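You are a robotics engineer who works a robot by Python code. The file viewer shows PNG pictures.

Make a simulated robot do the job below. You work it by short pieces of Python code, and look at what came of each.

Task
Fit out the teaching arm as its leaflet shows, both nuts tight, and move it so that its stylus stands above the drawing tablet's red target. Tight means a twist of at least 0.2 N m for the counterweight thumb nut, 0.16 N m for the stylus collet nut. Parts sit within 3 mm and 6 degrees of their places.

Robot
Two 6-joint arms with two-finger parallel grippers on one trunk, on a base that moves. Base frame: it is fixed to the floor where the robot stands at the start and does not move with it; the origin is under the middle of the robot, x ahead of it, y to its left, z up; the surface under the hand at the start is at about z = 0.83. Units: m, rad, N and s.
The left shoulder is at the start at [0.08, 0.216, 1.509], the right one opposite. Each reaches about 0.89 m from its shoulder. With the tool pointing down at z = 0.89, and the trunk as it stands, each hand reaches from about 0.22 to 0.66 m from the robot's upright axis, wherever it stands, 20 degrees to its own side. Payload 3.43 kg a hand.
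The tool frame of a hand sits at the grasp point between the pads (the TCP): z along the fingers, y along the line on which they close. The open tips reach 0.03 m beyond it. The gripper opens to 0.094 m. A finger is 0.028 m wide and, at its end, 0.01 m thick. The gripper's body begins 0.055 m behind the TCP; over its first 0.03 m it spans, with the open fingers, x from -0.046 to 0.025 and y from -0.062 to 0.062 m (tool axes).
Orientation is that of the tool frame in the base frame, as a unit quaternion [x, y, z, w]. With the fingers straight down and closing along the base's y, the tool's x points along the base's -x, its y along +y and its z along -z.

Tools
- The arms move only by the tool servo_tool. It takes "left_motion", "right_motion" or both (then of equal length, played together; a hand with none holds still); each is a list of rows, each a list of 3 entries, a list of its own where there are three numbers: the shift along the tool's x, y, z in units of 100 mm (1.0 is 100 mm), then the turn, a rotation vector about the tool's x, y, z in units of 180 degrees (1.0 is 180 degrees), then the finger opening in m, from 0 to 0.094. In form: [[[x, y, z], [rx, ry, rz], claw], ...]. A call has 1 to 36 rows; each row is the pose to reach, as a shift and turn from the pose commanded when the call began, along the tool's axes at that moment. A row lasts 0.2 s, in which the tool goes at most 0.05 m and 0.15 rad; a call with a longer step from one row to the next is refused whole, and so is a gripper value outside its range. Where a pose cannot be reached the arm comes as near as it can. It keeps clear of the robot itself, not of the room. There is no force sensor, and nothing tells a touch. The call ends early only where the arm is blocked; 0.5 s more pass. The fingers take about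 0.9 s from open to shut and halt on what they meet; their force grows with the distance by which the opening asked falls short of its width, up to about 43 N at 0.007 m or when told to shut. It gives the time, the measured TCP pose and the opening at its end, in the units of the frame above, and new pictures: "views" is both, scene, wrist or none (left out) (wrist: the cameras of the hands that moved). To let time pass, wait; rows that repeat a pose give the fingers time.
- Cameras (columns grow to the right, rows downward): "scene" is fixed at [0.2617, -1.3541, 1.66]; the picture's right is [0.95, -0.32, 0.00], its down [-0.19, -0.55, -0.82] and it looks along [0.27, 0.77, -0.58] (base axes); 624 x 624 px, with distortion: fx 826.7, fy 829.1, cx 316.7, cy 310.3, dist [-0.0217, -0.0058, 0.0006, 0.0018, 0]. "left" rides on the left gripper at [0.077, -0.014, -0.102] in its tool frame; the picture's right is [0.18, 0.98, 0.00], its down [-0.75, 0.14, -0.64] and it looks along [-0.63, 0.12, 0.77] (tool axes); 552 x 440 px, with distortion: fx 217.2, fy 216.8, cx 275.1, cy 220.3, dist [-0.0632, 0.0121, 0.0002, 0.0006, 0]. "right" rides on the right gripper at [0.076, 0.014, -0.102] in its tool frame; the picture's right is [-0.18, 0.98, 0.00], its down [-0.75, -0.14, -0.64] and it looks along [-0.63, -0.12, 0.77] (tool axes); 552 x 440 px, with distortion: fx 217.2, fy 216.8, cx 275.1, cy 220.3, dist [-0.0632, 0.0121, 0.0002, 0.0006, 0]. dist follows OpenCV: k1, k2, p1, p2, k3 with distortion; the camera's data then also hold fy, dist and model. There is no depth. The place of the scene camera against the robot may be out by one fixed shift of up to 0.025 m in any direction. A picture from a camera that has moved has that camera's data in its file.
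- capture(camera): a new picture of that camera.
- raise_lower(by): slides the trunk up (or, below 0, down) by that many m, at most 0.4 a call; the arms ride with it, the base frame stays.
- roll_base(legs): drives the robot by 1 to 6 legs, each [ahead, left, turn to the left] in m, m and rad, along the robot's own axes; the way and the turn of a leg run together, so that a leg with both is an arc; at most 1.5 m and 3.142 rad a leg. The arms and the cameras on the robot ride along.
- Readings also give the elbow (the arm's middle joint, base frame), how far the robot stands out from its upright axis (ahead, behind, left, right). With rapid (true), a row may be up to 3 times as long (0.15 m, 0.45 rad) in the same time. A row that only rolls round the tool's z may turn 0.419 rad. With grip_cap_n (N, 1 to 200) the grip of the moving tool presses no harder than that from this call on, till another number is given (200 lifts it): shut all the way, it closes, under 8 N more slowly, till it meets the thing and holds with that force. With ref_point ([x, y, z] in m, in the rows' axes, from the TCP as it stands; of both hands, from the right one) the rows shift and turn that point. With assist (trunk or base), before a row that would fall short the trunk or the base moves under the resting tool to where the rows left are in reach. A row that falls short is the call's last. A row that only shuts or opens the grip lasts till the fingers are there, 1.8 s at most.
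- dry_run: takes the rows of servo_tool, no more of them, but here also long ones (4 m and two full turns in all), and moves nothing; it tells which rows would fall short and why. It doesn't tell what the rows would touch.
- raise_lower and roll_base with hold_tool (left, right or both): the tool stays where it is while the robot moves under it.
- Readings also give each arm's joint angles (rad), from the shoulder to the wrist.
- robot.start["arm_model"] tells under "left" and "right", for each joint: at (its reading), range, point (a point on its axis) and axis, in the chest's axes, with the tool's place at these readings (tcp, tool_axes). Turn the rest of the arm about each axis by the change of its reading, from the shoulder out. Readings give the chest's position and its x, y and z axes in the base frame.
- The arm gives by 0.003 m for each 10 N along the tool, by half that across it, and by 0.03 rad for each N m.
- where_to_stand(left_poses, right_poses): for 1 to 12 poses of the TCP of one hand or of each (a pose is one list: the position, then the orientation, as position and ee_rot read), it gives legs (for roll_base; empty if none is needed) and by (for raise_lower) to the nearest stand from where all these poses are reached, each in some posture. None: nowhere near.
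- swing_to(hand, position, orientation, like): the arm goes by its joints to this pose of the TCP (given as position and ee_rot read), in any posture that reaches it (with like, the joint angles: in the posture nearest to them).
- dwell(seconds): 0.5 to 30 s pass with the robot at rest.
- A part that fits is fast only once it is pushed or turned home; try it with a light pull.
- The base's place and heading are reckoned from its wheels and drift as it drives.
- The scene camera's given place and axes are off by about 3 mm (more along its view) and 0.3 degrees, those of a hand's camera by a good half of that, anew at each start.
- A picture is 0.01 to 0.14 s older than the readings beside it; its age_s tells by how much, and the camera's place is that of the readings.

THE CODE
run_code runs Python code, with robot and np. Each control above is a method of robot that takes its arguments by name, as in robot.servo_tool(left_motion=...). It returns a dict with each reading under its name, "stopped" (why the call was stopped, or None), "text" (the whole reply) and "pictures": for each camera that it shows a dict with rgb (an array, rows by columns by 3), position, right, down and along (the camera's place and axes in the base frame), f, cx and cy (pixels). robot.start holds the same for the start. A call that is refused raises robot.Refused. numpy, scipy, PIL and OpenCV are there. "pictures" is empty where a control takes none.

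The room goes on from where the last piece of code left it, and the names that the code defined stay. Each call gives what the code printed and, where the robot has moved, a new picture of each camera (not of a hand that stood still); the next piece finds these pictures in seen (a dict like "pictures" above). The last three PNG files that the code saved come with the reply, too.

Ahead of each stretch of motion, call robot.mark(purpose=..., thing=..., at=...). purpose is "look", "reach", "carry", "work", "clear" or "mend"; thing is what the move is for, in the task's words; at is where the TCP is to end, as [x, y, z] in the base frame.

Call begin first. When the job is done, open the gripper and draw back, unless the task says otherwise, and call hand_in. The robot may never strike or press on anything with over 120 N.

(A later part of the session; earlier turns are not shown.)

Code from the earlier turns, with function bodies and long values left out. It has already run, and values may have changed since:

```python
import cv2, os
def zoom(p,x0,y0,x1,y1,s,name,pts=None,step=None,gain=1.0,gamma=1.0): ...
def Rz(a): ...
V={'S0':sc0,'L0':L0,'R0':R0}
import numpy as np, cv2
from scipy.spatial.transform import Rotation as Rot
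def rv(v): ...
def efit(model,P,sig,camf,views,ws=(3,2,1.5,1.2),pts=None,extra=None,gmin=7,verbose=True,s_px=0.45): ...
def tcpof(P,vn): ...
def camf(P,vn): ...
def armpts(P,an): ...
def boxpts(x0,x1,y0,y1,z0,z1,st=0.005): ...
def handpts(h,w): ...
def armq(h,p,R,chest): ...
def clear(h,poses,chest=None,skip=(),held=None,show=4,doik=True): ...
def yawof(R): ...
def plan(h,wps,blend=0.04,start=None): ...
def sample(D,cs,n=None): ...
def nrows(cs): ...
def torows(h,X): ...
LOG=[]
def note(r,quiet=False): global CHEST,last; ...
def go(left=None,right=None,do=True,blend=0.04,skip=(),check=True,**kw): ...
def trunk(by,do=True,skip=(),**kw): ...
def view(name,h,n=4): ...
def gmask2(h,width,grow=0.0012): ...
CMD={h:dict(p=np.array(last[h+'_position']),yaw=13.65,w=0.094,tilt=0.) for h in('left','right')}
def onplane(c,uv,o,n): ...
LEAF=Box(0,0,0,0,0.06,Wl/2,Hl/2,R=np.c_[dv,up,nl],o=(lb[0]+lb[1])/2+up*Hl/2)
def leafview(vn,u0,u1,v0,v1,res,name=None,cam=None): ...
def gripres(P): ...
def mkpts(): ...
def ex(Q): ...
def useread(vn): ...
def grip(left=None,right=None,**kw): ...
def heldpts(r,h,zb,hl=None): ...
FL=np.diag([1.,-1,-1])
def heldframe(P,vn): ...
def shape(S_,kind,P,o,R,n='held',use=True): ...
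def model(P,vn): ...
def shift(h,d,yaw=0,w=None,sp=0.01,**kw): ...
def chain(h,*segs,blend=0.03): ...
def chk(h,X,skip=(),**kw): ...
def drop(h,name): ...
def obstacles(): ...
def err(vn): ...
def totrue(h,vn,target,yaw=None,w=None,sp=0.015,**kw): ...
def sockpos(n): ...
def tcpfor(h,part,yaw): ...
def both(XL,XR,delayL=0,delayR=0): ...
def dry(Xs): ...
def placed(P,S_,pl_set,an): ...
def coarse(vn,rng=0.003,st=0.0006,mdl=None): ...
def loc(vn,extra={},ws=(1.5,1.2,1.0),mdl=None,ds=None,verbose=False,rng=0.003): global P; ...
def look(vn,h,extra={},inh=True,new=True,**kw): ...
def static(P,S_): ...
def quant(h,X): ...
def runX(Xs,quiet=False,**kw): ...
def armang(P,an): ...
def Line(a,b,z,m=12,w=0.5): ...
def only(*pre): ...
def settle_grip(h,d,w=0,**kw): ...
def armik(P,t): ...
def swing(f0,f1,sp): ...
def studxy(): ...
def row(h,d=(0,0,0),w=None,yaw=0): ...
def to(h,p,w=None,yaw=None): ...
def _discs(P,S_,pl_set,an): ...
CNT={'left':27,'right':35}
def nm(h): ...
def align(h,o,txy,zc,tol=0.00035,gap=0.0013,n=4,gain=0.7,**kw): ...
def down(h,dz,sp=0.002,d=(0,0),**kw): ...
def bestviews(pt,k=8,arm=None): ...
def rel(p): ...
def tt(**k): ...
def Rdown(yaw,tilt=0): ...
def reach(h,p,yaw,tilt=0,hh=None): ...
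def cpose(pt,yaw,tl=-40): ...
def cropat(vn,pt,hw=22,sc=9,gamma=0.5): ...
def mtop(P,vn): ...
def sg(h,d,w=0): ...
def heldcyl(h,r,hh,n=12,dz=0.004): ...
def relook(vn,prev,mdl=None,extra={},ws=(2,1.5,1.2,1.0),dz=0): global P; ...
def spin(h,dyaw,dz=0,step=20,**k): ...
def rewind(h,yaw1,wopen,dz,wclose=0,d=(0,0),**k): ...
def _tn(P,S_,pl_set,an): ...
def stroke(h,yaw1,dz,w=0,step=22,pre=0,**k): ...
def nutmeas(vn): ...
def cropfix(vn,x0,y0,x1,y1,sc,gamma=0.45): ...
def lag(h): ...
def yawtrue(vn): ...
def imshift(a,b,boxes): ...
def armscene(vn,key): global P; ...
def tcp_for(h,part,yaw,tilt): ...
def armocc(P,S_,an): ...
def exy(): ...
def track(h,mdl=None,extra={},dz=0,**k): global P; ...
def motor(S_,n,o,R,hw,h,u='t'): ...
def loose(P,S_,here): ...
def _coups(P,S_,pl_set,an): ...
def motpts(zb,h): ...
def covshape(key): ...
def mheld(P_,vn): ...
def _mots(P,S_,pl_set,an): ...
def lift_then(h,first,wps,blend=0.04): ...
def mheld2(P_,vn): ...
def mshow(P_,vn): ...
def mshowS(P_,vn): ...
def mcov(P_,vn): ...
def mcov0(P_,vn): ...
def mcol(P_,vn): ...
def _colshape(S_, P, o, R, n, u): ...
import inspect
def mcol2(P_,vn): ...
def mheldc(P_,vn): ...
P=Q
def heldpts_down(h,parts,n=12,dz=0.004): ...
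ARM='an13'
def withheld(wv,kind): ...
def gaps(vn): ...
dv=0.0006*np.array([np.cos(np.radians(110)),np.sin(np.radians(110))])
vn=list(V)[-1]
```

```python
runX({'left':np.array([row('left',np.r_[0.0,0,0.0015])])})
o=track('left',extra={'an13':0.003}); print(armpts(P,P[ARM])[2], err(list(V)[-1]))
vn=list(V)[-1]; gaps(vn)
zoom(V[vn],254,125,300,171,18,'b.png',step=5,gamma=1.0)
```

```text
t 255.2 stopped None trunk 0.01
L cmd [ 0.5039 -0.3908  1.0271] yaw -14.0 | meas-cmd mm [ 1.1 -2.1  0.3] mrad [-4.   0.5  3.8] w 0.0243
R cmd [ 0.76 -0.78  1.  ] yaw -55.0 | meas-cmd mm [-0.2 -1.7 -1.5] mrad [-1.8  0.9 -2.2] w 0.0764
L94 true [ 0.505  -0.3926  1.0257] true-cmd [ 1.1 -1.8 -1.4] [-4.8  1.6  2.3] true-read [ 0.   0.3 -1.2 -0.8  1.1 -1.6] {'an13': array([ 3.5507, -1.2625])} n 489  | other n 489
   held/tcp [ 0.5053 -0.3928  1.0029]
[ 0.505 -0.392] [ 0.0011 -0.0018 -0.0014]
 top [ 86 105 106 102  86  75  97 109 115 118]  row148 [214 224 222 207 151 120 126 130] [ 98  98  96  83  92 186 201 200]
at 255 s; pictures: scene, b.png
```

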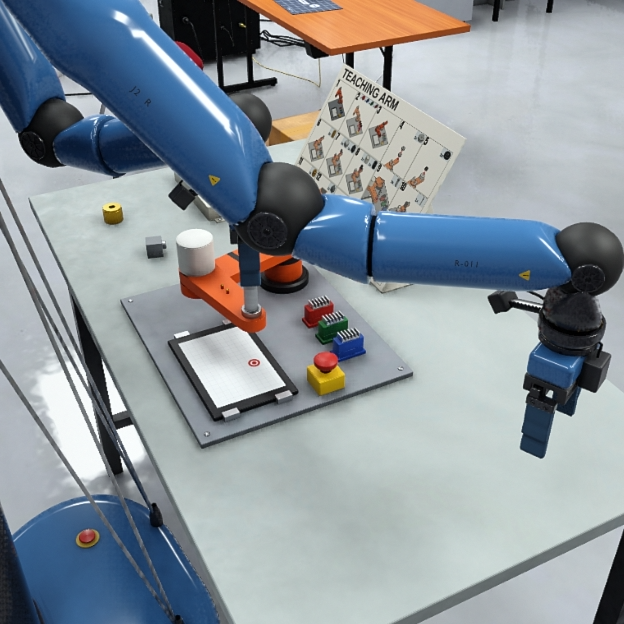

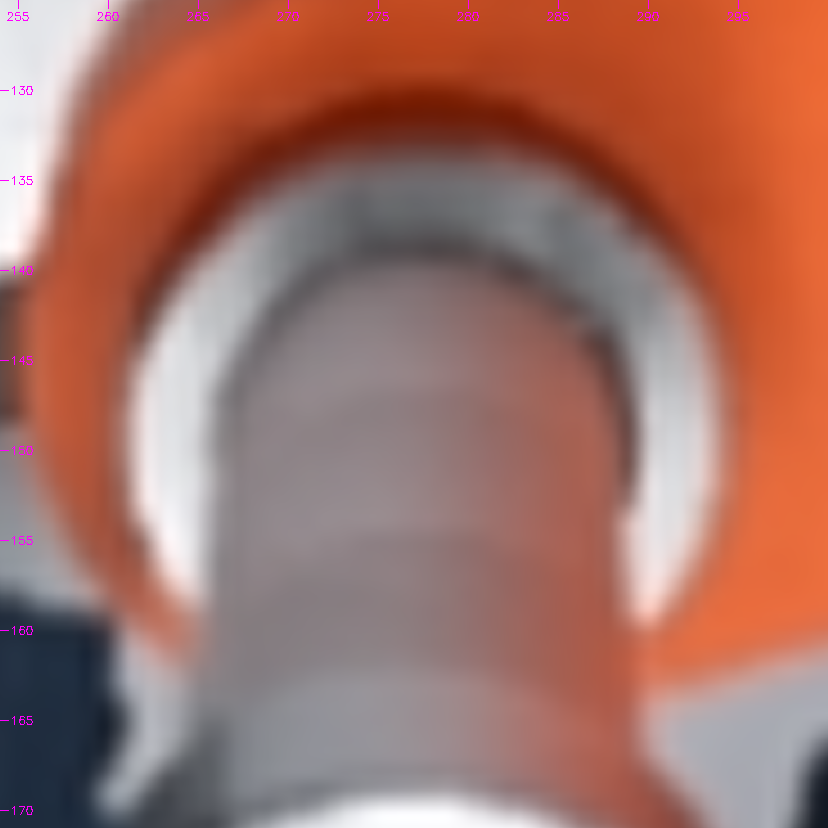

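```python
view('L95','left',10); V['L95']['held']='collet'; CNT['left']=95
loc('L95',{'an13':0.002},ws=(2,1.5,1.2,1.0))
for vn in ('L84','L85','L88','L91','L95'):
    im=V[vn]['rgb'].astype(float); print(vn,im[128:146,275:280,1].mean(1).round().astype(int))
print(np.arange(128,146))
def edges(vn,v0,v1,u0=255,u1=300,ch=1):
    im=V[vn]['rgb'].astype(float); return im[v0:v1,u0:u1,ch].mean(0).round().astype(int)
print(np.arange(255,300))
for vn in ('L85','L88','L91','L95'):
    for v0 in (144,149,155): print(vn,v0,edges(vn,v0,v0+2))
# ring-only fit, collet-only fit
def mring(P_,vn):
    S_=model(P_,vn)
    for k in S_: S_[k]=dict(S_[k],use=('t' if k in('ring',) else ''))
    return S_
for vn in ('L85','L88','L91','L95'):
    Q=efit(mring,P,{'d:'+vn:[0.003,0.003,1e-6,1e-6,1e-6,1e-6]},camf,[vn],ws=(1.5,1.2,1.0),verbose=False)
    p_,R_=tcpof(Q,vn); tt_=armpts(Q,Q[ARM])[2]; print(vn,'ring centre in tool axes',(R_.T@(np.r_[tt_,0.9408]-p_)*1000).round(2))
Q=efit(mheldc,P,{'cold':[1e-6,1e-6,1e-6,0.001,1e-6],'in_left':[0.0005,0.0005,1e-6,0.02,0.02,1e-6]},camf,['L84','L85'],ws=(1.5,1.2,1.0))
q=Q['in_left']; print('collet end in tool axes',((q[:3]+FL@rv(q[3:])@[0,0,-Q['colL']])*1000).round(2))
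```

```text
L95 true [ 0.505  -0.3926  1.0257] true-cmd [ 1.1 -1.9 -1.4] [-4.6  1.7  2.3] true-read [ 0.   0.3 -1.2 -0.7  1.2 -1.5] {'an13': array([ 3.5507, -1.2626])} n 488
L84 [171 172 172 171 147  77  45  42  42  38  47  96 141 144 145 146 147 148]
L85 [ 33  36  55  84 112 122 122 111  77  69  71  93 119 124 126 128 131 133]
L88 [ 67  64  52  33  37  49  78 111 118 114 102  85  91 105 115 120 125 129]
L91 [ 67  64  46  27  34  52  82 107 110 106  94  76  84  99 109 114 118 122]
L95 [ 65  62  40  27  36  54  83 103 104  99  85  74  96 108 115 118 122 126]
[128 129 130 131 132 133 134 135 136 137 138 139 140 141 142 143 144 145]
[255 256 257 258 259 260 261 262 263 264 265 266 267 268 269 270 271 272 273 274 275 276 277 278 279 280 281 282 283 284 285 286 287 288 289 290 291 292 293 294 295 296 297 298 299]
L85 144 [ 86  89  84  83  82 102 172 208 208 204 155  72  62 111 134 136 138 138 138 138 138 136 133 128 123 118 112 107 102  98  97  88  79 130 181 188 182 154 111  98  96  98 101 102 104]
L85 149 [126 114  95  86  84 100 169 216 218 214 172 122 127 133 134 136 136 137 138 138 136 134 130 126 122 116 112 106 102 101 100  99 102 138 196 206 196 153 112 103 102 102 104 105 104]
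L85 155 [156 158 156 155 142 118  95  90 120 177 181 142 132 134 134 136 138 137 136 136 134 132 128 124 120 116 110 107 104 100  98  97  97 106 132 118 108 108 108 108 107 108 109 110 113]
L88 144 [ 91  88  88  88  86  76 132 216 226 219 204 142  91  90 107 120 128 132 133 134 132 130 128 124 120 115 109 104 100  96  91  92 104 131 151 158 158 141 104  89  90  94  98 104 108]
L88 149 [ 98  92  91  90 102 157 222 235 232 201 117 104 126 133 133 132 130 130 131 132 132 130 128 124 120 115 110 106 102  99  98  98  98 114 182 201 201 190 146 111 106 106 106 108 110]
L88 155 [156 148 119  98  90 102 167 231 247 245 206 148 134 134 135 136 136 135 132 130 129 127 125 120 117 112 109 108 106 101 100  98  98 115 182 222 208 152 118 112 112 112 112 112 113]
L91 144 [ 85  93  88  85  84  82  84 148 215 217 207 184 126  97 102 114 121 124 126 126 126 124 121 117 112 108 102  96  92  88  84  78  70  92 147 169 171 168 142 102  86  88  92  95 100]
L91 149 [110  97  88  86  84 100 166 221 226 221 181 122 118 126 127 126 124 124 124 124 124 123 120 116 113 108 103  98  94  92  92  94  96  90  90 202 210 206 191 136 102  99  98 100 103]
L91 155 [152 152 140 110  90  84  98 166 228 238 200 143 128 128 129 130 130 130 126 122 122 120 117 114 110 106 102 100  98  94  94  93  92 110 178 218 217 195 144 110 106 106 106 106 107]
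L95 144 [ 78  95  89  84  82  82  90 132 204 216 206 194 152 116 111 120 126 129 131 131 130 128 124 121 117 112 106 102  98  94  91  85  70  74 126 164 170 168 145 102  83  86  90  94  99]
L95 149 [116 104  90  84  84  92 138 216 222 220 198 146 122 126 129 129 128 128 128 129 128 127 124 120 116 112 108 104 100  98  96  95  97  90  86 185 206 206 196 140 105 101 100 101 103]
L95 155 [148 150 146 120  92  84  82 118 210 235 201 144 128 130 131 132 134 132 130 128 126 125 122 118 114 110 106 105 102  98  96  95  93 110 176 218 218 194 143 109 105 106 104 105 106]
L85 ring centre in tool axes [-0.27  0.3  92.87]
L88 ring centre in tool axes [ 0.06  0.31 83.71]
L91 ring centre in tool axes [ 0.29  1.   83.85]
L95 ring centre in tool axes [ 0.15  1.19 84.92]
{'L84': (62, 0.21), 'L85': (63, 0.16)}
  cold [0.0127 0.8833 0.0099 0.0099 0.0059] +- [0.   0.   0.   0.08 0.  ]
  in_left [-0.0003 -0.0002  0.0228 -0.0134 -0.0051 -0.    ] +- [0.05 0.07 0.   1.78 2.55 0.  ]
collet end in tool axes [-0.03  0.68 84.96]
at 255 s; pictures: none, as the robot has not moved
```

```python
P['in_left']=Q['in_left'].copy(); P['cold']=Q['cold'].copy()
def ringrel(vn):
    Q_=efit(mring,P,{'d:'+vn:[0.003,0.003,1e-6,1e-6,1e-6,1e-6]},camf,[vn],ws=(1.5,1.2,1.0),verbose=False)
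    p_,R_=tcpof(Q_,vn); tt_=armpts(Q_,Q_[ARM])[2]; r_=(R_.T@(np.r_[tt_,0.9408]-p_)*1000); print(vn,'ring centre in tool axes',r_.round(2)); return r_
dv=0.0005*np.array([np.cos(np.radians(76)),np.sin(np.radians(76))])
runX({'left':np.array([row('left',np.r_[dv,0.0])])})
o=track('left',extra={'an13':0.003}); print(armpts(P,P[ARM])[2], err(list(V)[-1]))
vn=list(V)[-1]; gaps(vn); ringrel(vn)
zoom(V[vn],254,125,300,171,18,'b.png',step=5,gamma=1.0)
```

```text
t 255.4 stopped None trunk 0.01
L cmd [ 0.504  -0.3903  1.0271] yaw -14.0 | meas-cmd mm [ 0.7 -2.5  0.3] mrad [-4.   0.5  3.8] w 0.0243
R cmd [ 0.76 -0.78  1.  ] yaw -55.0 | meas-cmd mm [-0.4 -1.5 -1.3] mrad [-1.8  0.9 -2.2] w 0.0764
L96 true [ 0.5046 -0.3924  1.0258] true-cmd [ 0.6 -2.1 -1.4] [-4.7  1.6  2.4] true-read [-0.1  0.4 -1.1 -0.7  1.1 -1.5] {'an13': array([ 3.5509, -1.2625])} n 492  | other n 492
   held/tcp [ 0.5049 -0.3928  1.0029]
[ 0.505 -0.392] [ 0.0006 -0.0021 -0.0014]
 top [ 78 105 104  99  92  92 103 112 117 120]  row148 [214 225 223 204 147 120 127 131] [ 98  97  95  85 112 194 202 198]
L96 ring centre in tool axes [-0.25  1.1  84.98]
at 255 s; pictures: scene, b.png
```

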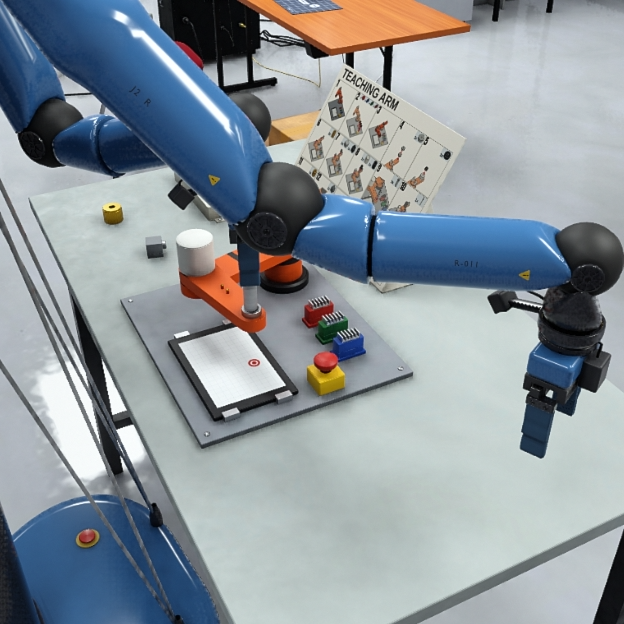

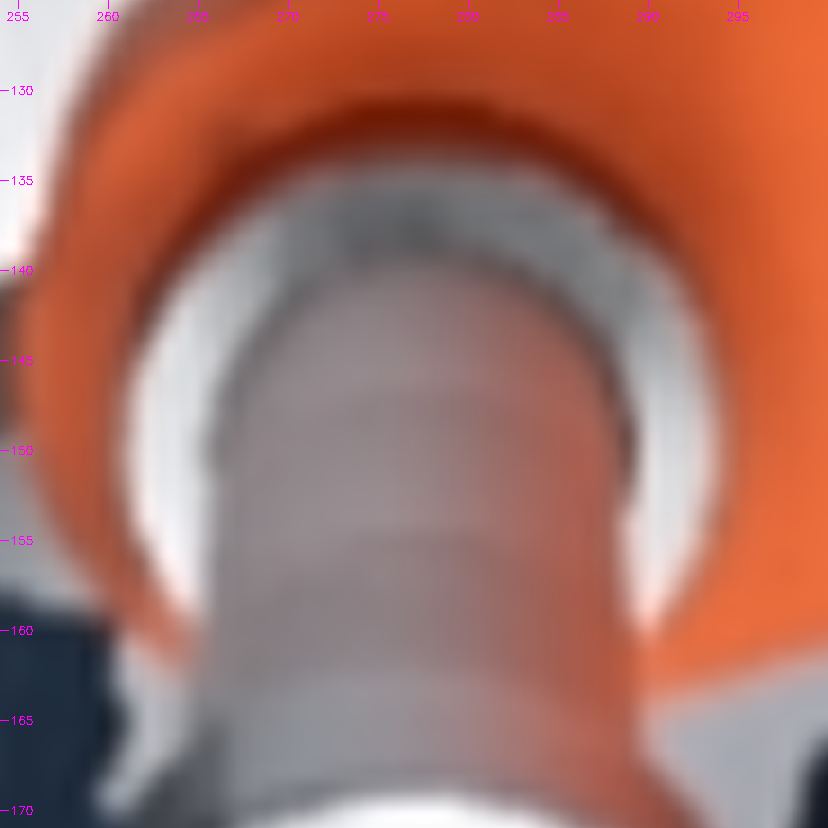

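```python
runX({'left':np.array([row('left',np.r_[0.00075,0.0002,0.0])])})
o=track('left',extra={'an13':0.003}); print(armpts(P,P[ARM])[2], err(list(V)[-1]))
vn=list(V)[-1]; gaps(vn); ringrel(vn)
zoom(V[vn],254,125,300,171,18,'b.png',step=5,gamma=1.0)
```

```text
t 255.9 stopped None trunk 0.01
L cmd [ 0.5048 -0.3901  1.0271] yaw -14.0 | meas-cmd mm [ 1.7 -3.8  1.1] mrad [-1.7  2.2  3.8] w 0.0243
R cmd [ 0.76 -0.78  1.  ] yaw -55.0 | meas-cmd mm [-0.3 -1.5 -1.4] mrad [-1.8  0.9 -2.2] w 0.0764
L97 true [ 0.5062 -0.3932  1.0263] true-cmd [ 1.4 -3.1 -0.9] [-3.1  2.5  2.7] true-read [-0.3  0.7 -1.4 -1.4  0.3 -1.2] n 496 {'an13': array([ 3.5519, -1.2624])} | other n 494
   held/tcp [ 0.5064 -0.3935  1.0034]
[ 0.5051 -0.3922] [ 0.0014 -0.0031 -0.0009]
 top [109 108 102  78  73  86 100 110 115 119]  row148 [209 224 223 216 160 119 124 128] [ 99  99  99  84  62 141 199 207]
L97 ring centre in tool axes [ 1.2   1.21 85.48]
at 256 s; pictures: scene, b.png
```

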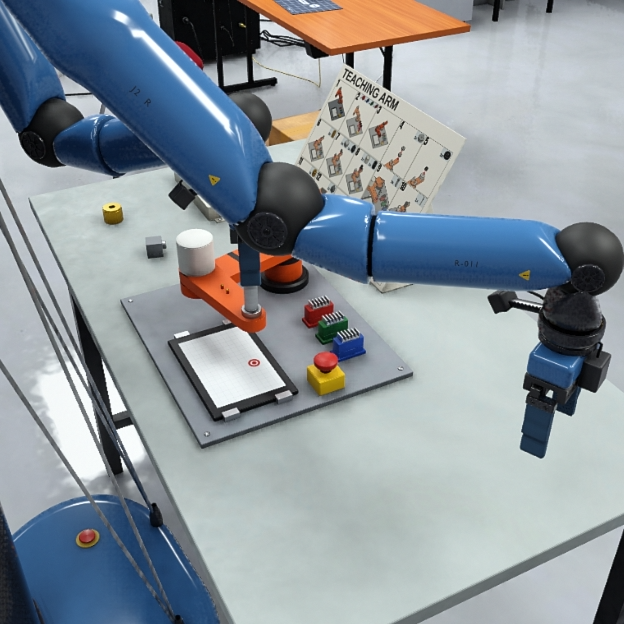

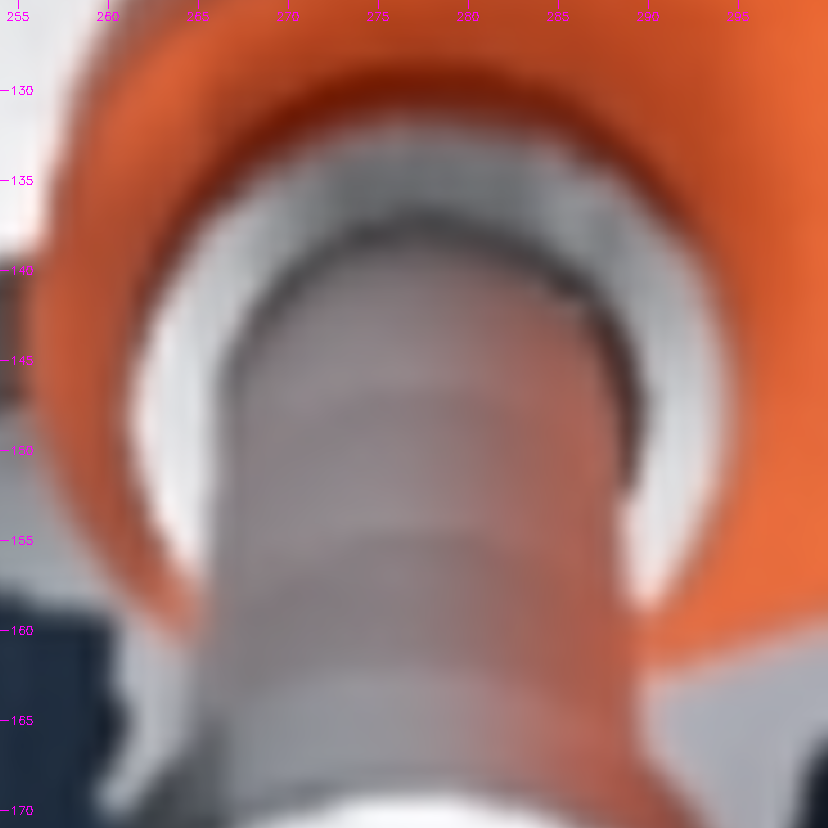

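```python
for l_ in LOG[-26:]:
    if l_[0]=='left': print(l_[1],(l_[2]*1000).round(1),(l_[4]*1000).round(1),(l_[5]*1000).round(1),l_[7])
# IK for the same commands, relative to first
q0=None
for l_ in LOG[-22:]:
    if l_[0]=='left':
        q_,e_=armq('left',l_[2],Rdown(l_[3],0),np.array([0.1407,-0.3094,1.4987])); print(l_[1],(np.array(q_)*1000).round(1),((l_[7]-q_)*1000).round(1))
```

```text
245.5 [558.8 174.6 906.3] [-0.2 -1.9  1.9] [-1.2 -1.6  1.3] [ 0.337  0.325  0.     1.19   0.002 -1.515  1.311]
246.7 [558.6 174.6 950.3] [-0.7 -2.8  0.9] [-1.2 -1.6  1.3] [ 0.337  0.309  0.     1.353  0.002 -1.662  1.311]
251.0 [ 505.2 -390.  1034.6] [ 0.  -2.6  0.7] [ 4.2  1.5 -0.1] [-0.984  0.321  0.     1.6   -0.003 -1.925  0.503]
251.7 [ 505.2 -390.  1023.6] [ 0.1 -3.   2.9] [4.2 1.5 1.8] [-0.984  0.316  0.     1.58  -0.003 -1.897  0.504]
252.2 [ 505.  -390.8 1022.6] [ 0.6 -2.4  3.9] [6.4 3.2 1.8] [-0.984  0.318  0.     1.574 -0.003 -1.899  0.504]
252.6 [ 504.6 -390.7 1024.6] [ 1.1 -2.5  1.9] [6.4 3.2 1.8] [-0.984  0.318  0.     1.576 -0.003 -1.899  0.503]
253.2 [ 504.3 -391.6 1024.6] [ 1.9 -2.5  2.3] [ 6.  -0.7  3.8] [-0.988  0.316  0.     1.578 -0.007 -1.897  0.506]
253.7 [ 503.7 -391.4 1022.6] [ 2.1 -2.5  4.3] [ 1.5 -4.2  3.8] [-0.988  0.314  0.     1.58  -0.005 -1.894  0.506]
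254.0 [ 503.5 -390.8 1023.3] [ 2.2 -3.1  3.6] [ 1.7 -2.2  3.8] [-0.988  0.314  0.     1.58  -0.005 -1.894  0.506]
254.5 [ 503.9 -390.8 1025.6] [ 2.  -2.9  1.3] [-1.7  2.2  3.8] [-0.984  0.314  0.     1.581  0.    -1.897  0.504]
255.2 [ 503.9 -390.8 1027.1] [ 1.1 -2.1  0.3] [-4.   0.5  3.8] [-0.984  0.312  0.     1.587  0.002 -1.899  0.506]
255.4 [ 504.  -390.3 1027.1] [ 0.7 -2.5  0.3] [-4.   0.5  3.8] [-0.984  0.312  0.     1.587  0.002 -1.899  0.506]
255.9 [ 504.8 -390.1 1027.1] [ 1.7 -3.8  1.1] [-1.7  2.2  3.8] [-0.984  0.316  0.     1.583  0.002 -1.899  0.504]
251.0 [ -979.8   313.8     0.   1606.3     0.2 -1920.4   496.4] [-4.2  7.2  0.  -6.3 -3.2 -4.6  6.6]
251.7 [ -979.8   307.1     0.   1580.8     0.2 -1888.3   496.4] [-4.2  8.9  0.  -0.8 -3.2 -8.7  7.6]
252.2 [ -981.3   307.6     0.   1576.9     0.2 -1884.9   498. ] [ -2.7  10.4   0.   -2.9  -3.2 -14.1   6. ]
252.6 [ -981.8   307.8     0.   1583.1     0.2 -1891.2   498.4] [-2.2 10.2  0.  -7.1 -3.2 -7.8  4.6]
253.2 [ -983.6   308.7     0.   1581.7     0.2 -1890.8   500.2] [-4.4  7.3  0.  -3.7 -7.2 -6.2  5.8]
253.7 [ -984.1   306.1     0.   1579.2     0.2 -1885.6   500.7] [-3.9  7.9  0.   0.8 -5.2 -8.4  5.3]
254.0 [ -983.5   305.      0.   1583.      0.2 -1888.3   500.1] [-4.5  9.   0.  -3.  -5.2 -5.7  5.9]
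254.5 [ -982.9   307.1     0.   1587.2     0.2 -1894.7   499.5] [-1.1  6.9  0.  -6.2 -0.2 -2.3  4.5]
255.2 [ -982.9   308.      0.   1590.8     0.2 -1899.1   499.5] [-1.1  4.   0.  -3.8  1.8  0.1  6.5]
255.4 [ -981.9   307.4     0.   1591.7     0.2 -1899.4   498.5] [-2.1  4.6  0.  -4.7  1.8  0.4  7.5]
255.9 [ -980.5   308.5     0.   1590.      0.2 -1898.9   497.1] [-3.5  7.5  0.  -7.   1.8 -0.1  6.9]
at 256 s; pictures: none, as the robot has not moved
```

```python
ACT={'left':(CMD['left']['p'].copy(),Rdown(CMD['left']['yaw'],CMD['left']['tilt']))}
def runP(h,poses,w=None,**kw):
    p0,R0=ACT[h]; w=CMD[h]['w'] if w is None else w
    rows=[[[float(v) for v in R0.T@(p-p0)*10],[float(v) for v in Rot.from_matrix(R0.T@R).as_rotvec()/np.pi],float(w)] for p,R in poses]
    r=robot.servo_tool(**{h+'_motion':rows},**kw)
    ACT[h]=(poses[-1][0].copy(),poses[-1][1].copy()); CMD[h]['p']=poses[-1][0].copy(); note(r); return r
bE=np.array([0.00045,0.00068,0.0838]); RC0=Rdown(-14,0); yA=RC0[:,1].copy(); xA=RC0[:,0].copy()
def cpose_(b,deg):
    R=RC0@rv([np.radians(deg),0,0]); return (np.array(b)-R@bE,R)
offs=np.array([0.0010,-0.0023,-0.0012])
b0=ACT['left'][0]+RC0@bE
b1=np.r_[0.5051,-0.3922,0.9408+0.0008]-0.002*yA-offs
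print(b0,b1)
runP('left',[cpose_((b0+b1)/2+[0,0,0.0004],3),cpose_(b1,6)])
def endrel(vn):
    r_=ringrel(vn)/1000; p_,R_=tcpof(P,vn); d_=R_@(bE-r_); print('   collet end - ring centre: along xA %.2f yA %.2f z %.2f mm'%(d_@xA*1000,d_@yA*1000,d_[2]*1000)); return d_
o=track('left',extra={'an13':0.003}); print(armpts(P,P[ARM])[2], err(list(V)[-1]))
vn=list(V)[-1]; endrel(vn)
zoom(V[vn],254,125,300,171,18,'b.png',step=5,gamma=1.0)
```

```text
[ 0.5045 -0.3893  0.9433] [ 0.5036 -0.3918  0.9428]
t 256.8 stopped None trunk 0.01
L cmd [ 0.506  -0.3841  1.0262] yaw -14.0 | meas-cmd mm [ 0.7 -3.6  1.3] mrad [-97.8  24.1   3.6] w 0.0243
R cmd [ 0.76 -0.78  1.  ] yaw -55.0 | meas-cmd mm [-0.4 -1.2 -1.2] mrad [-1.8  0.9 -2.2] w 0.0764
L98 true [ 0.5063 -0.3865  1.0257] true-cmd [ 0.3 -2.4 -0.5] [-100.1   25.3    2.8] true-read [-0.4  1.2 -1.3 -2.4  1.2 -0.8] {'an13': array([ 3.5518, -1.2629])} n 473  | other n 195
   held/tcp [ 0.5061 -0.389   1.003 ]
[ 0.505  -0.3922] [ 0.0003 -0.0024 -0.0005]
L98 ring centre in tool axes [-0.08  3.02 85.05]
   collet end - ring centre: along xA 0.52 yA -2.20 z 1.49 mm
at 257 s; pictures: scene, left, b.png
```

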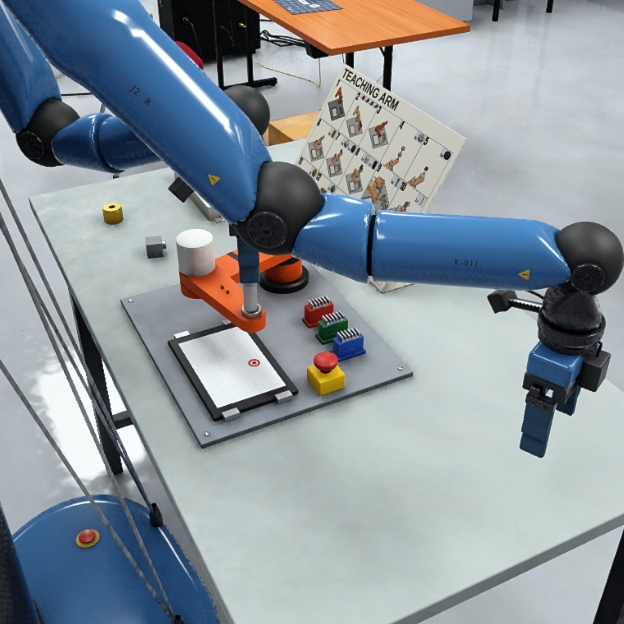

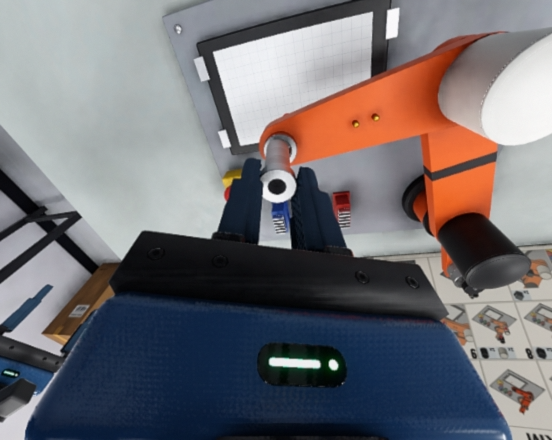

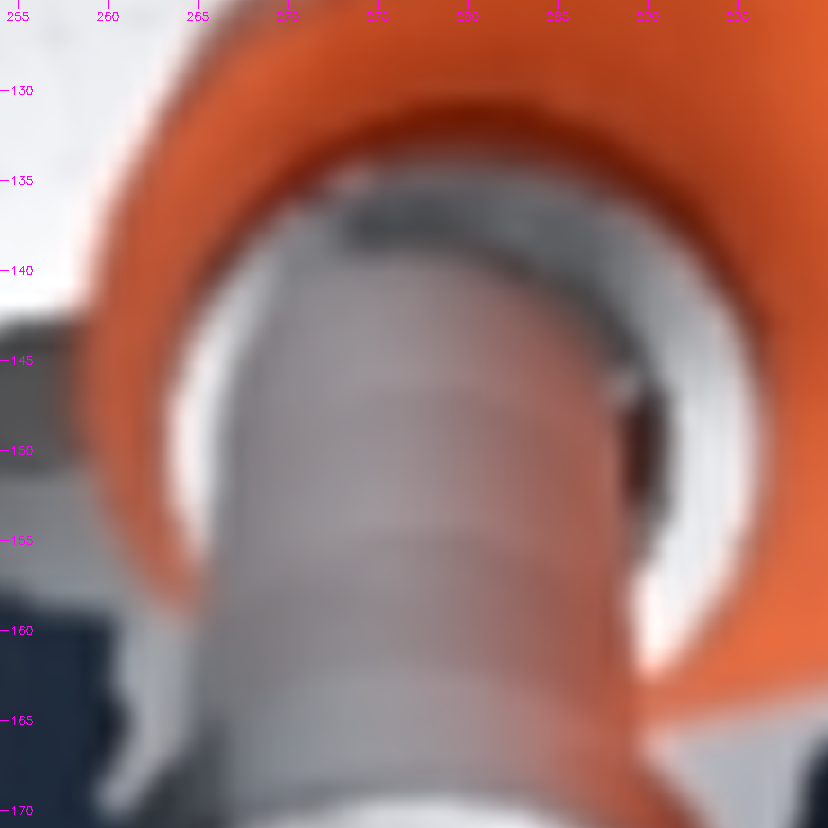

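```python
b2=b1-0.0004*xA+0.0005*yA+[0,0,-0.0026]
b3=b2+0.0012*yA+[0,0,-0.0004]
b4=b3+0.0012*yA+[0,0,-0.0008]
runP('left',[cpose_(b2,6),cpose_(b3,6),cpose_(b4,6)])
o=track('left',extra={'an13':0.003}); print(armpts(P,P[ARM])[2], err(list(V)[-1]))
vn=list(V)[-1]; endrel(vn)
zoom(V[vn],254,125,300,171,18,'b.png',step=5,gamma=1.0)
```

```text
t 257.9 stopped None trunk 0.01
L cmd [ 0.5071 -0.3814  1.0224] yaw -14.0 | meas-cmd mm [ 2.2 -2.1  2.3] mrad [-99.8  24.3   5.6] w 0.0241
R cmd [ 0.76 -0.78  1.  ] yaw -55.0 | meas-cmd mm [ 0.  -1.4 -1.7] mrad [-1.8  0.9 -2.2] w 0.0764
L99 true [ 0.5088 -0.3839  1.0217] true-cmd [ 1.7 -2.6 -0.7] [-101.7   26.8    2.7] true-read [-0.5 -0.4 -2.5 -1.9  2.3 -3. ] n 458 {'an13': array([ 3.552 , -1.2624])} | other n 457
   held/tcp [ 0.5085 -0.3865  0.999 ]
[ 0.5051 -0.3922] [ 0.0017 -0.0026 -0.0007]
L99 ring centre in tool axes [ 1.6  -0.1  81.34]
   collet end - ring centre: along xA -1.14 yA 0.52 z -2.53 mm
at 258 s; pictures: scene, left, b.png
```

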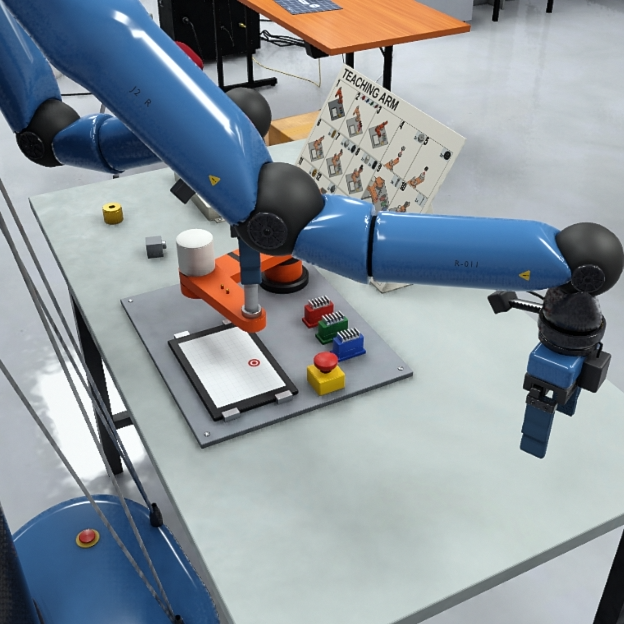

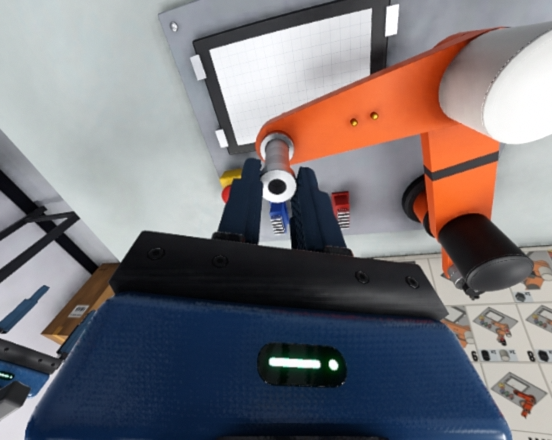

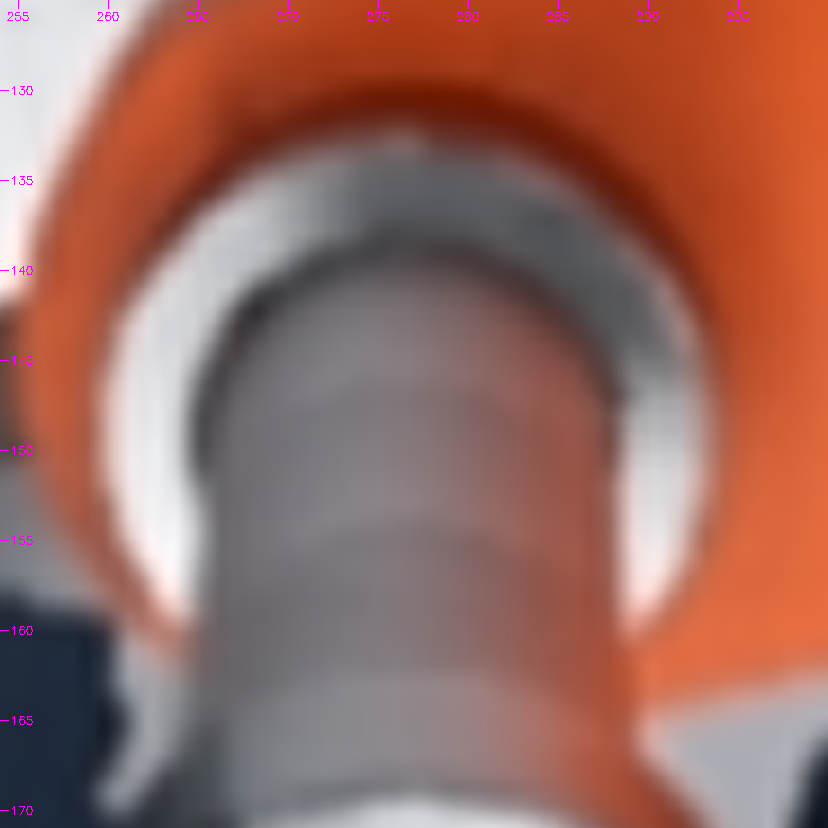

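```python
view('S25','scene',8)
zoom(V['S25'],232,275,270,323,18,'c.png',step=5,gamma=0.8)
zoom(V['L99'],254,125,300,205,12,'b.png',step=5,gamma=1.0)
Q=efit(mheldc,P,{'in_left':[0.001,0.001,0.001,0.02,0.02,1e-6]},camf,['L99'],ws=(1.5,1.2,1.0))
```

```text
{'L99': (43, 0.15)}
  in_left [-0.0003 -0.0001  0.0226 -0.0029 -0.0145 -0.    ] +- [ 0.35  0.12  0.59  4.3  10.49  0.  ]
at 258 s; pictures: c.png, b.png
```

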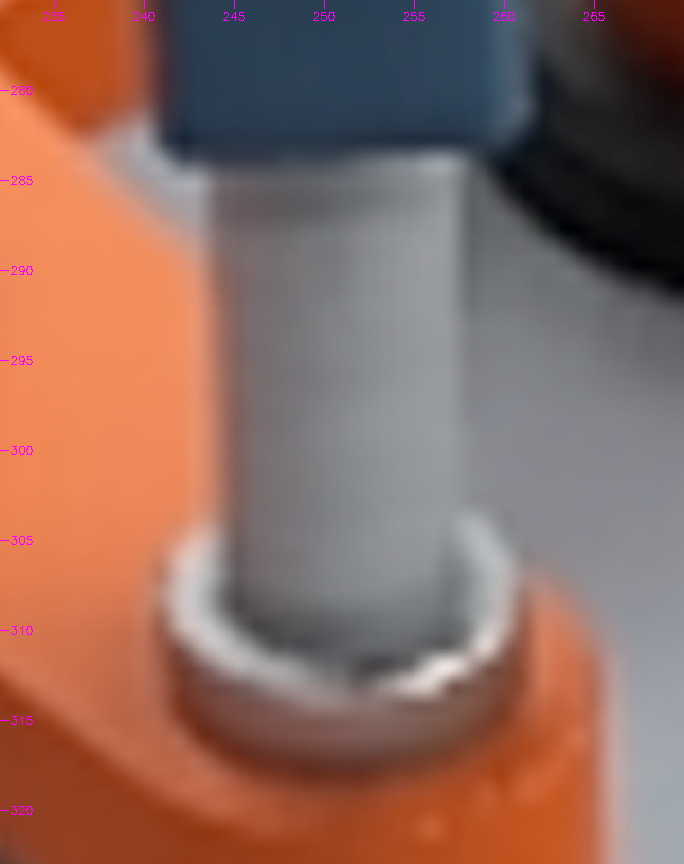

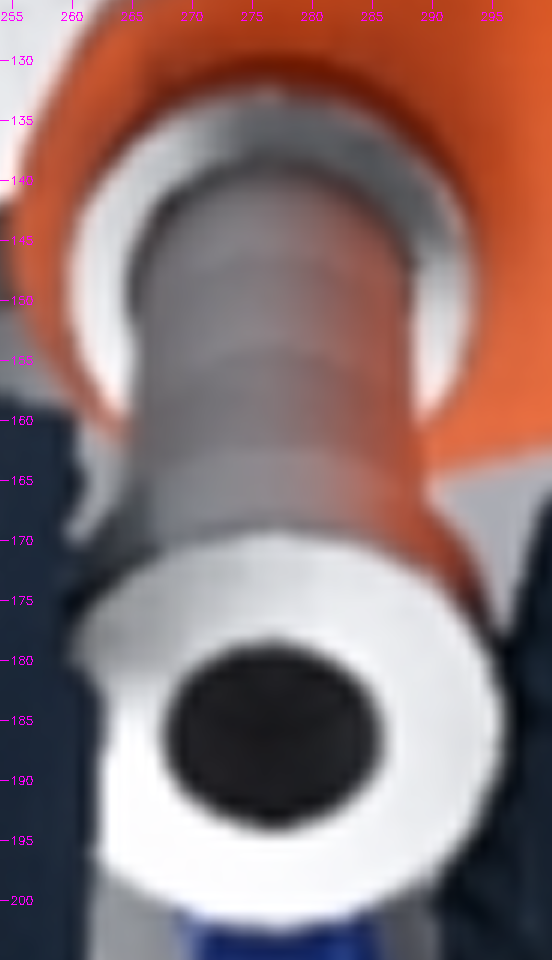

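```python
robot.mark(purpose='carry',thing='collet',at=[0.5044,-0.3900,0.974])
b5=b4+0.0005*xA-0.0003*yA+[0,0,-0.0005]
b6=b5+0.0002*xA-0.0002*yA+[0,0,-0.0015]
b7=b6+[0,0,-0.005]
runP('left',[cpose_(b5,3),cpose_(b6,0),cpose_(b7,0)])
o=track('left',extra={'an13':0.003}); print(armpts(P,P[ARM])[2], err(list(V)[-1]))
vn=list(V)[-1]; endrel(vn)
zoom(V[vn],254,125,300,205,12,'b.png',step=5,gamma=1.0)
```

```text
t 258.9 stopped None trunk 0.01
L cmd [ 0.5042 -0.3902  1.0158] yaw -14.0 | meas-cmd mm [-0.2 -2.9  1.1] mrad [ 3.  -8.4  5.8] w 0.0241
R cmd [ 0.76 -0.78  1.  ] yaw -55.0 | meas-cmd mm [ 0.  -0.9 -1.3] mrad [-3.5  1.8 -2.2] w 0.0764
L100 true [ 0.5049 -0.3924  1.0151] true-cmd [ 0.7 -2.2 -0.7] [-2.4 -4.7  3.4] true-read [ 0.9  0.7 -1.3 -5.4  3.7 -2.4] {'an13': array([ 3.5512, -1.2647])} n 475  | other n 178
   held/tcp [ 0.5053 -0.3927  0.9923]
[ 0.5047 -0.3922] [ 0.0007 -0.0022 -0.0007]
L100 ring centre in tool axes [ 0.62  0.38 74.33]
   collet end - ring centre: along xA -0.22 yA 0.29 z -9.47 mm
at 259 s; pictures: scene, left, b.png
```

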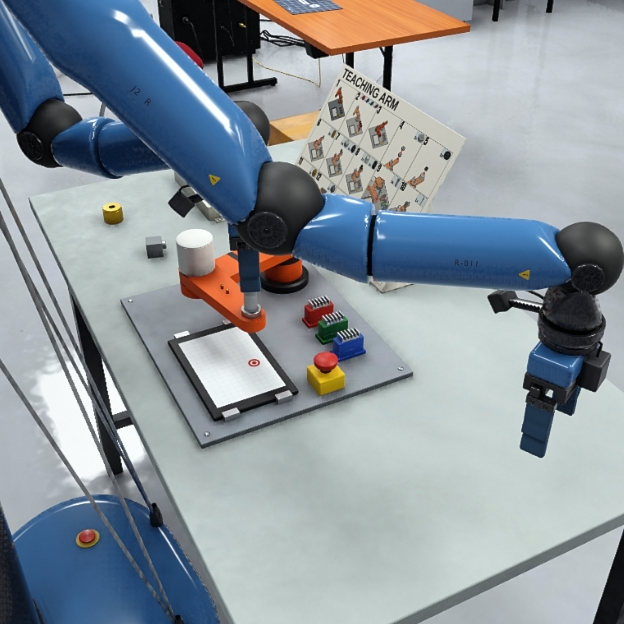

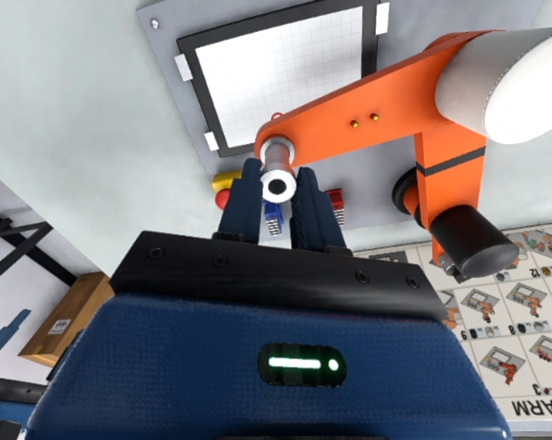

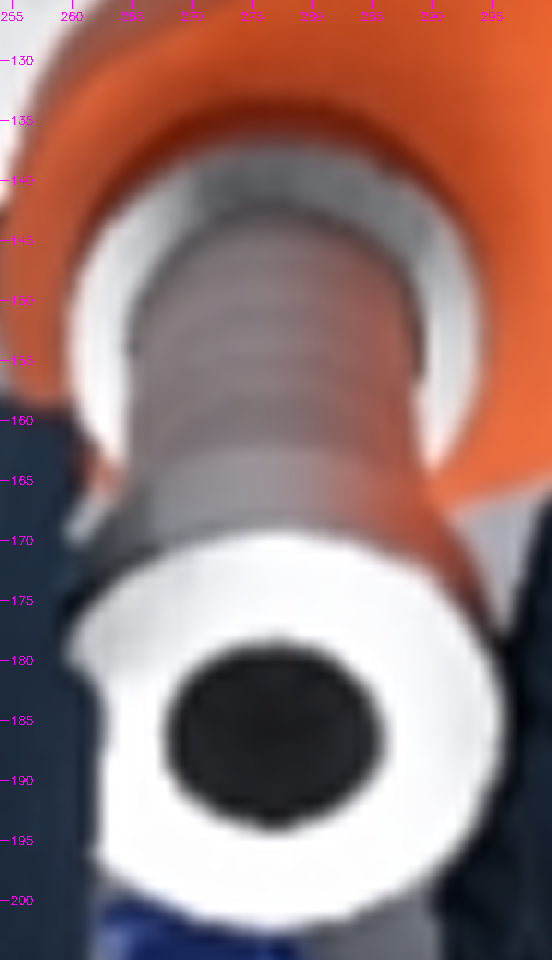

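```python
X=np.array([row('left',[0.0001,0.0001,-0.010]),row('left',[0.0002,0.0002,-0.022]),row('left',[0.0003,0.0003,-0.033]),row('left',[0.0004,0.0004,-0.039]),row('left',[0.0004,0.0004,-0.042])])
runX({'left':X})
o=track('left',extra={'an13':0.003}); print(armpts(P,P[ARM])[2], err(list(V)[-1]))
vn=list(V)[-1]
view('S26','scene',6)
zoom(V[vn],236,135,316,215,10,'b.png',step=5,gamma=1.0)
zoom(V['S26'],225,285,280,345,14,'c.png',step=5,gamma=0.8)
```

```text
t 260.1 stopped None trunk 0.01
L cmd [ 0.5046 -0.3898  0.9738] yaw -14.0 | meas-cmd mm [ 1.1 -3.9 -0.6] mrad [-2.5 -3.7  5.8] w 0.0241
R cmd [ 0.76 -0.78  1.  ] yaw -55.0 | meas-cmd mm [-0.3 -1.7 -1.5] mrad [-1.8  0.9 -2.2] w 0.0764
L101 true [ 0.5048 -0.3917  0.9728] true-cmd [ 0.2 -1.9 -1. ] [-5.  -3.2  1.7] true-read [-0.9  2.   0.1 -2.5  0.5 -4.1] {'an13': array([ 3.5507, -1.2651])} n 335  | other n 334
   held/tcp [ 0.5052 -0.392   0.9499]
[ 0.5046 -0.3921] [ 0.0002 -0.0019 -0.001 ]
at 260 s; pictures: scene, left, b.png, c.png
```

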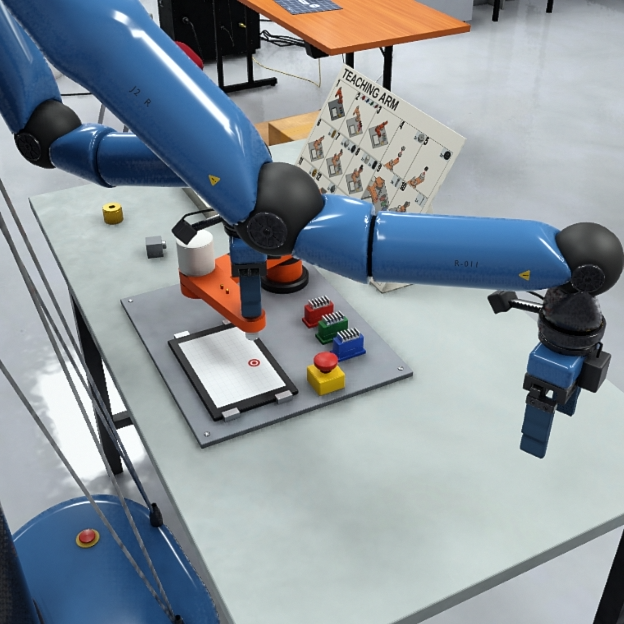

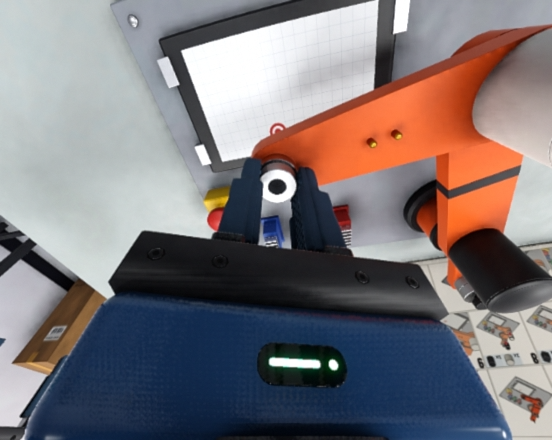

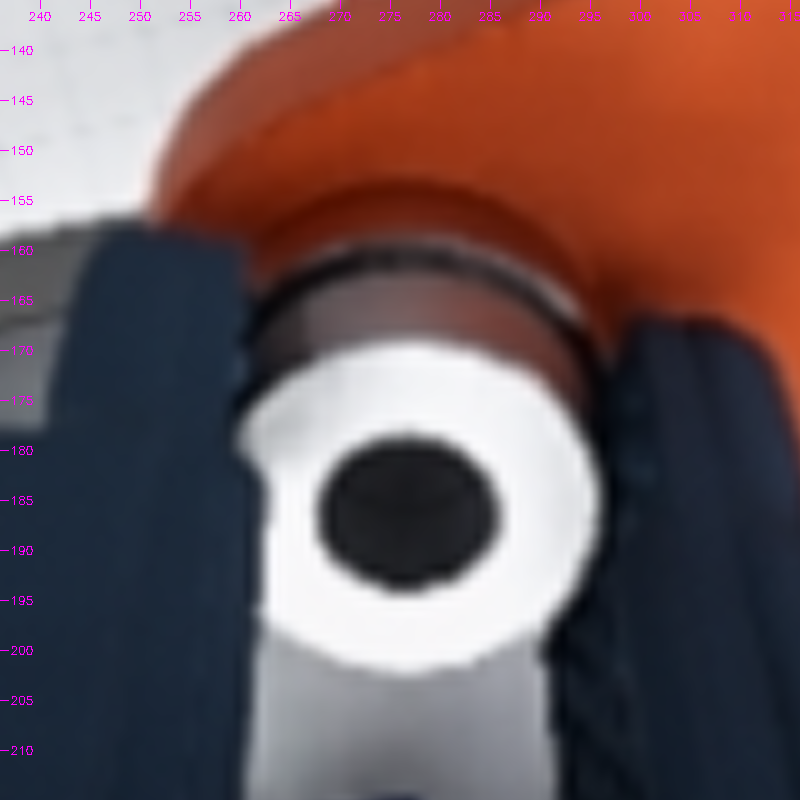

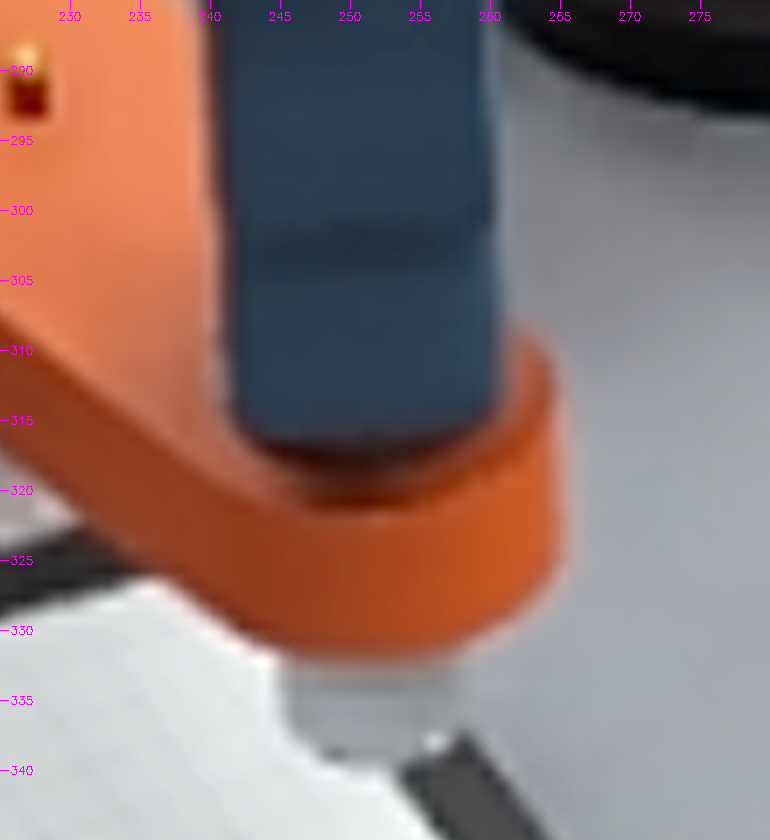

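```python
robot.mark(purpose='work',thing='collet',at=[0.5046,-0.3898,0.971])
down('left',0.003,sp=0.0015)
o=track('left',extra={'an13':0.003}); print(armpts(P,P[ARM])[2], err(list(V)[-1]))
vn=list(V)[-1]
zoom(V[vn],236,135,316,215,10,'b.png',step=5,gamma=1.0)
```

```text
t 260.6 stopped None trunk 0.01
L cmd [ 0.5046 -0.3898  0.9708] yaw -14.0 | meas-cmd mm [ 1.1 -3.9  2.4] mrad [-2.5 -3.7  5.8] w 0.0241
R cmd [ 0.76 -0.78  1.  ] yaw -55.0 | meas-cmd mm [-0.7 -1.2 -1. ] mrad [-1.8  0.9 -2.2] w 0.0764
L102 true [ 0.5048 -0.3917  0.9727] true-cmd [ 0.3 -1.9  1.9] [-4.9 -3.7  2.3] true-read [-0.9  2.   0.  -2.4 -0.  -3.5] {'an13': array([ 3.5509, -1.2651])} n 337  | other n 337
   held/tcp [ 0.5052 -0.3921  0.9499]
[ 0.5046 -0.3921] [ 0.0003 -0.0019  0.0019]
at 261 s; pictures: scene, b.png
```

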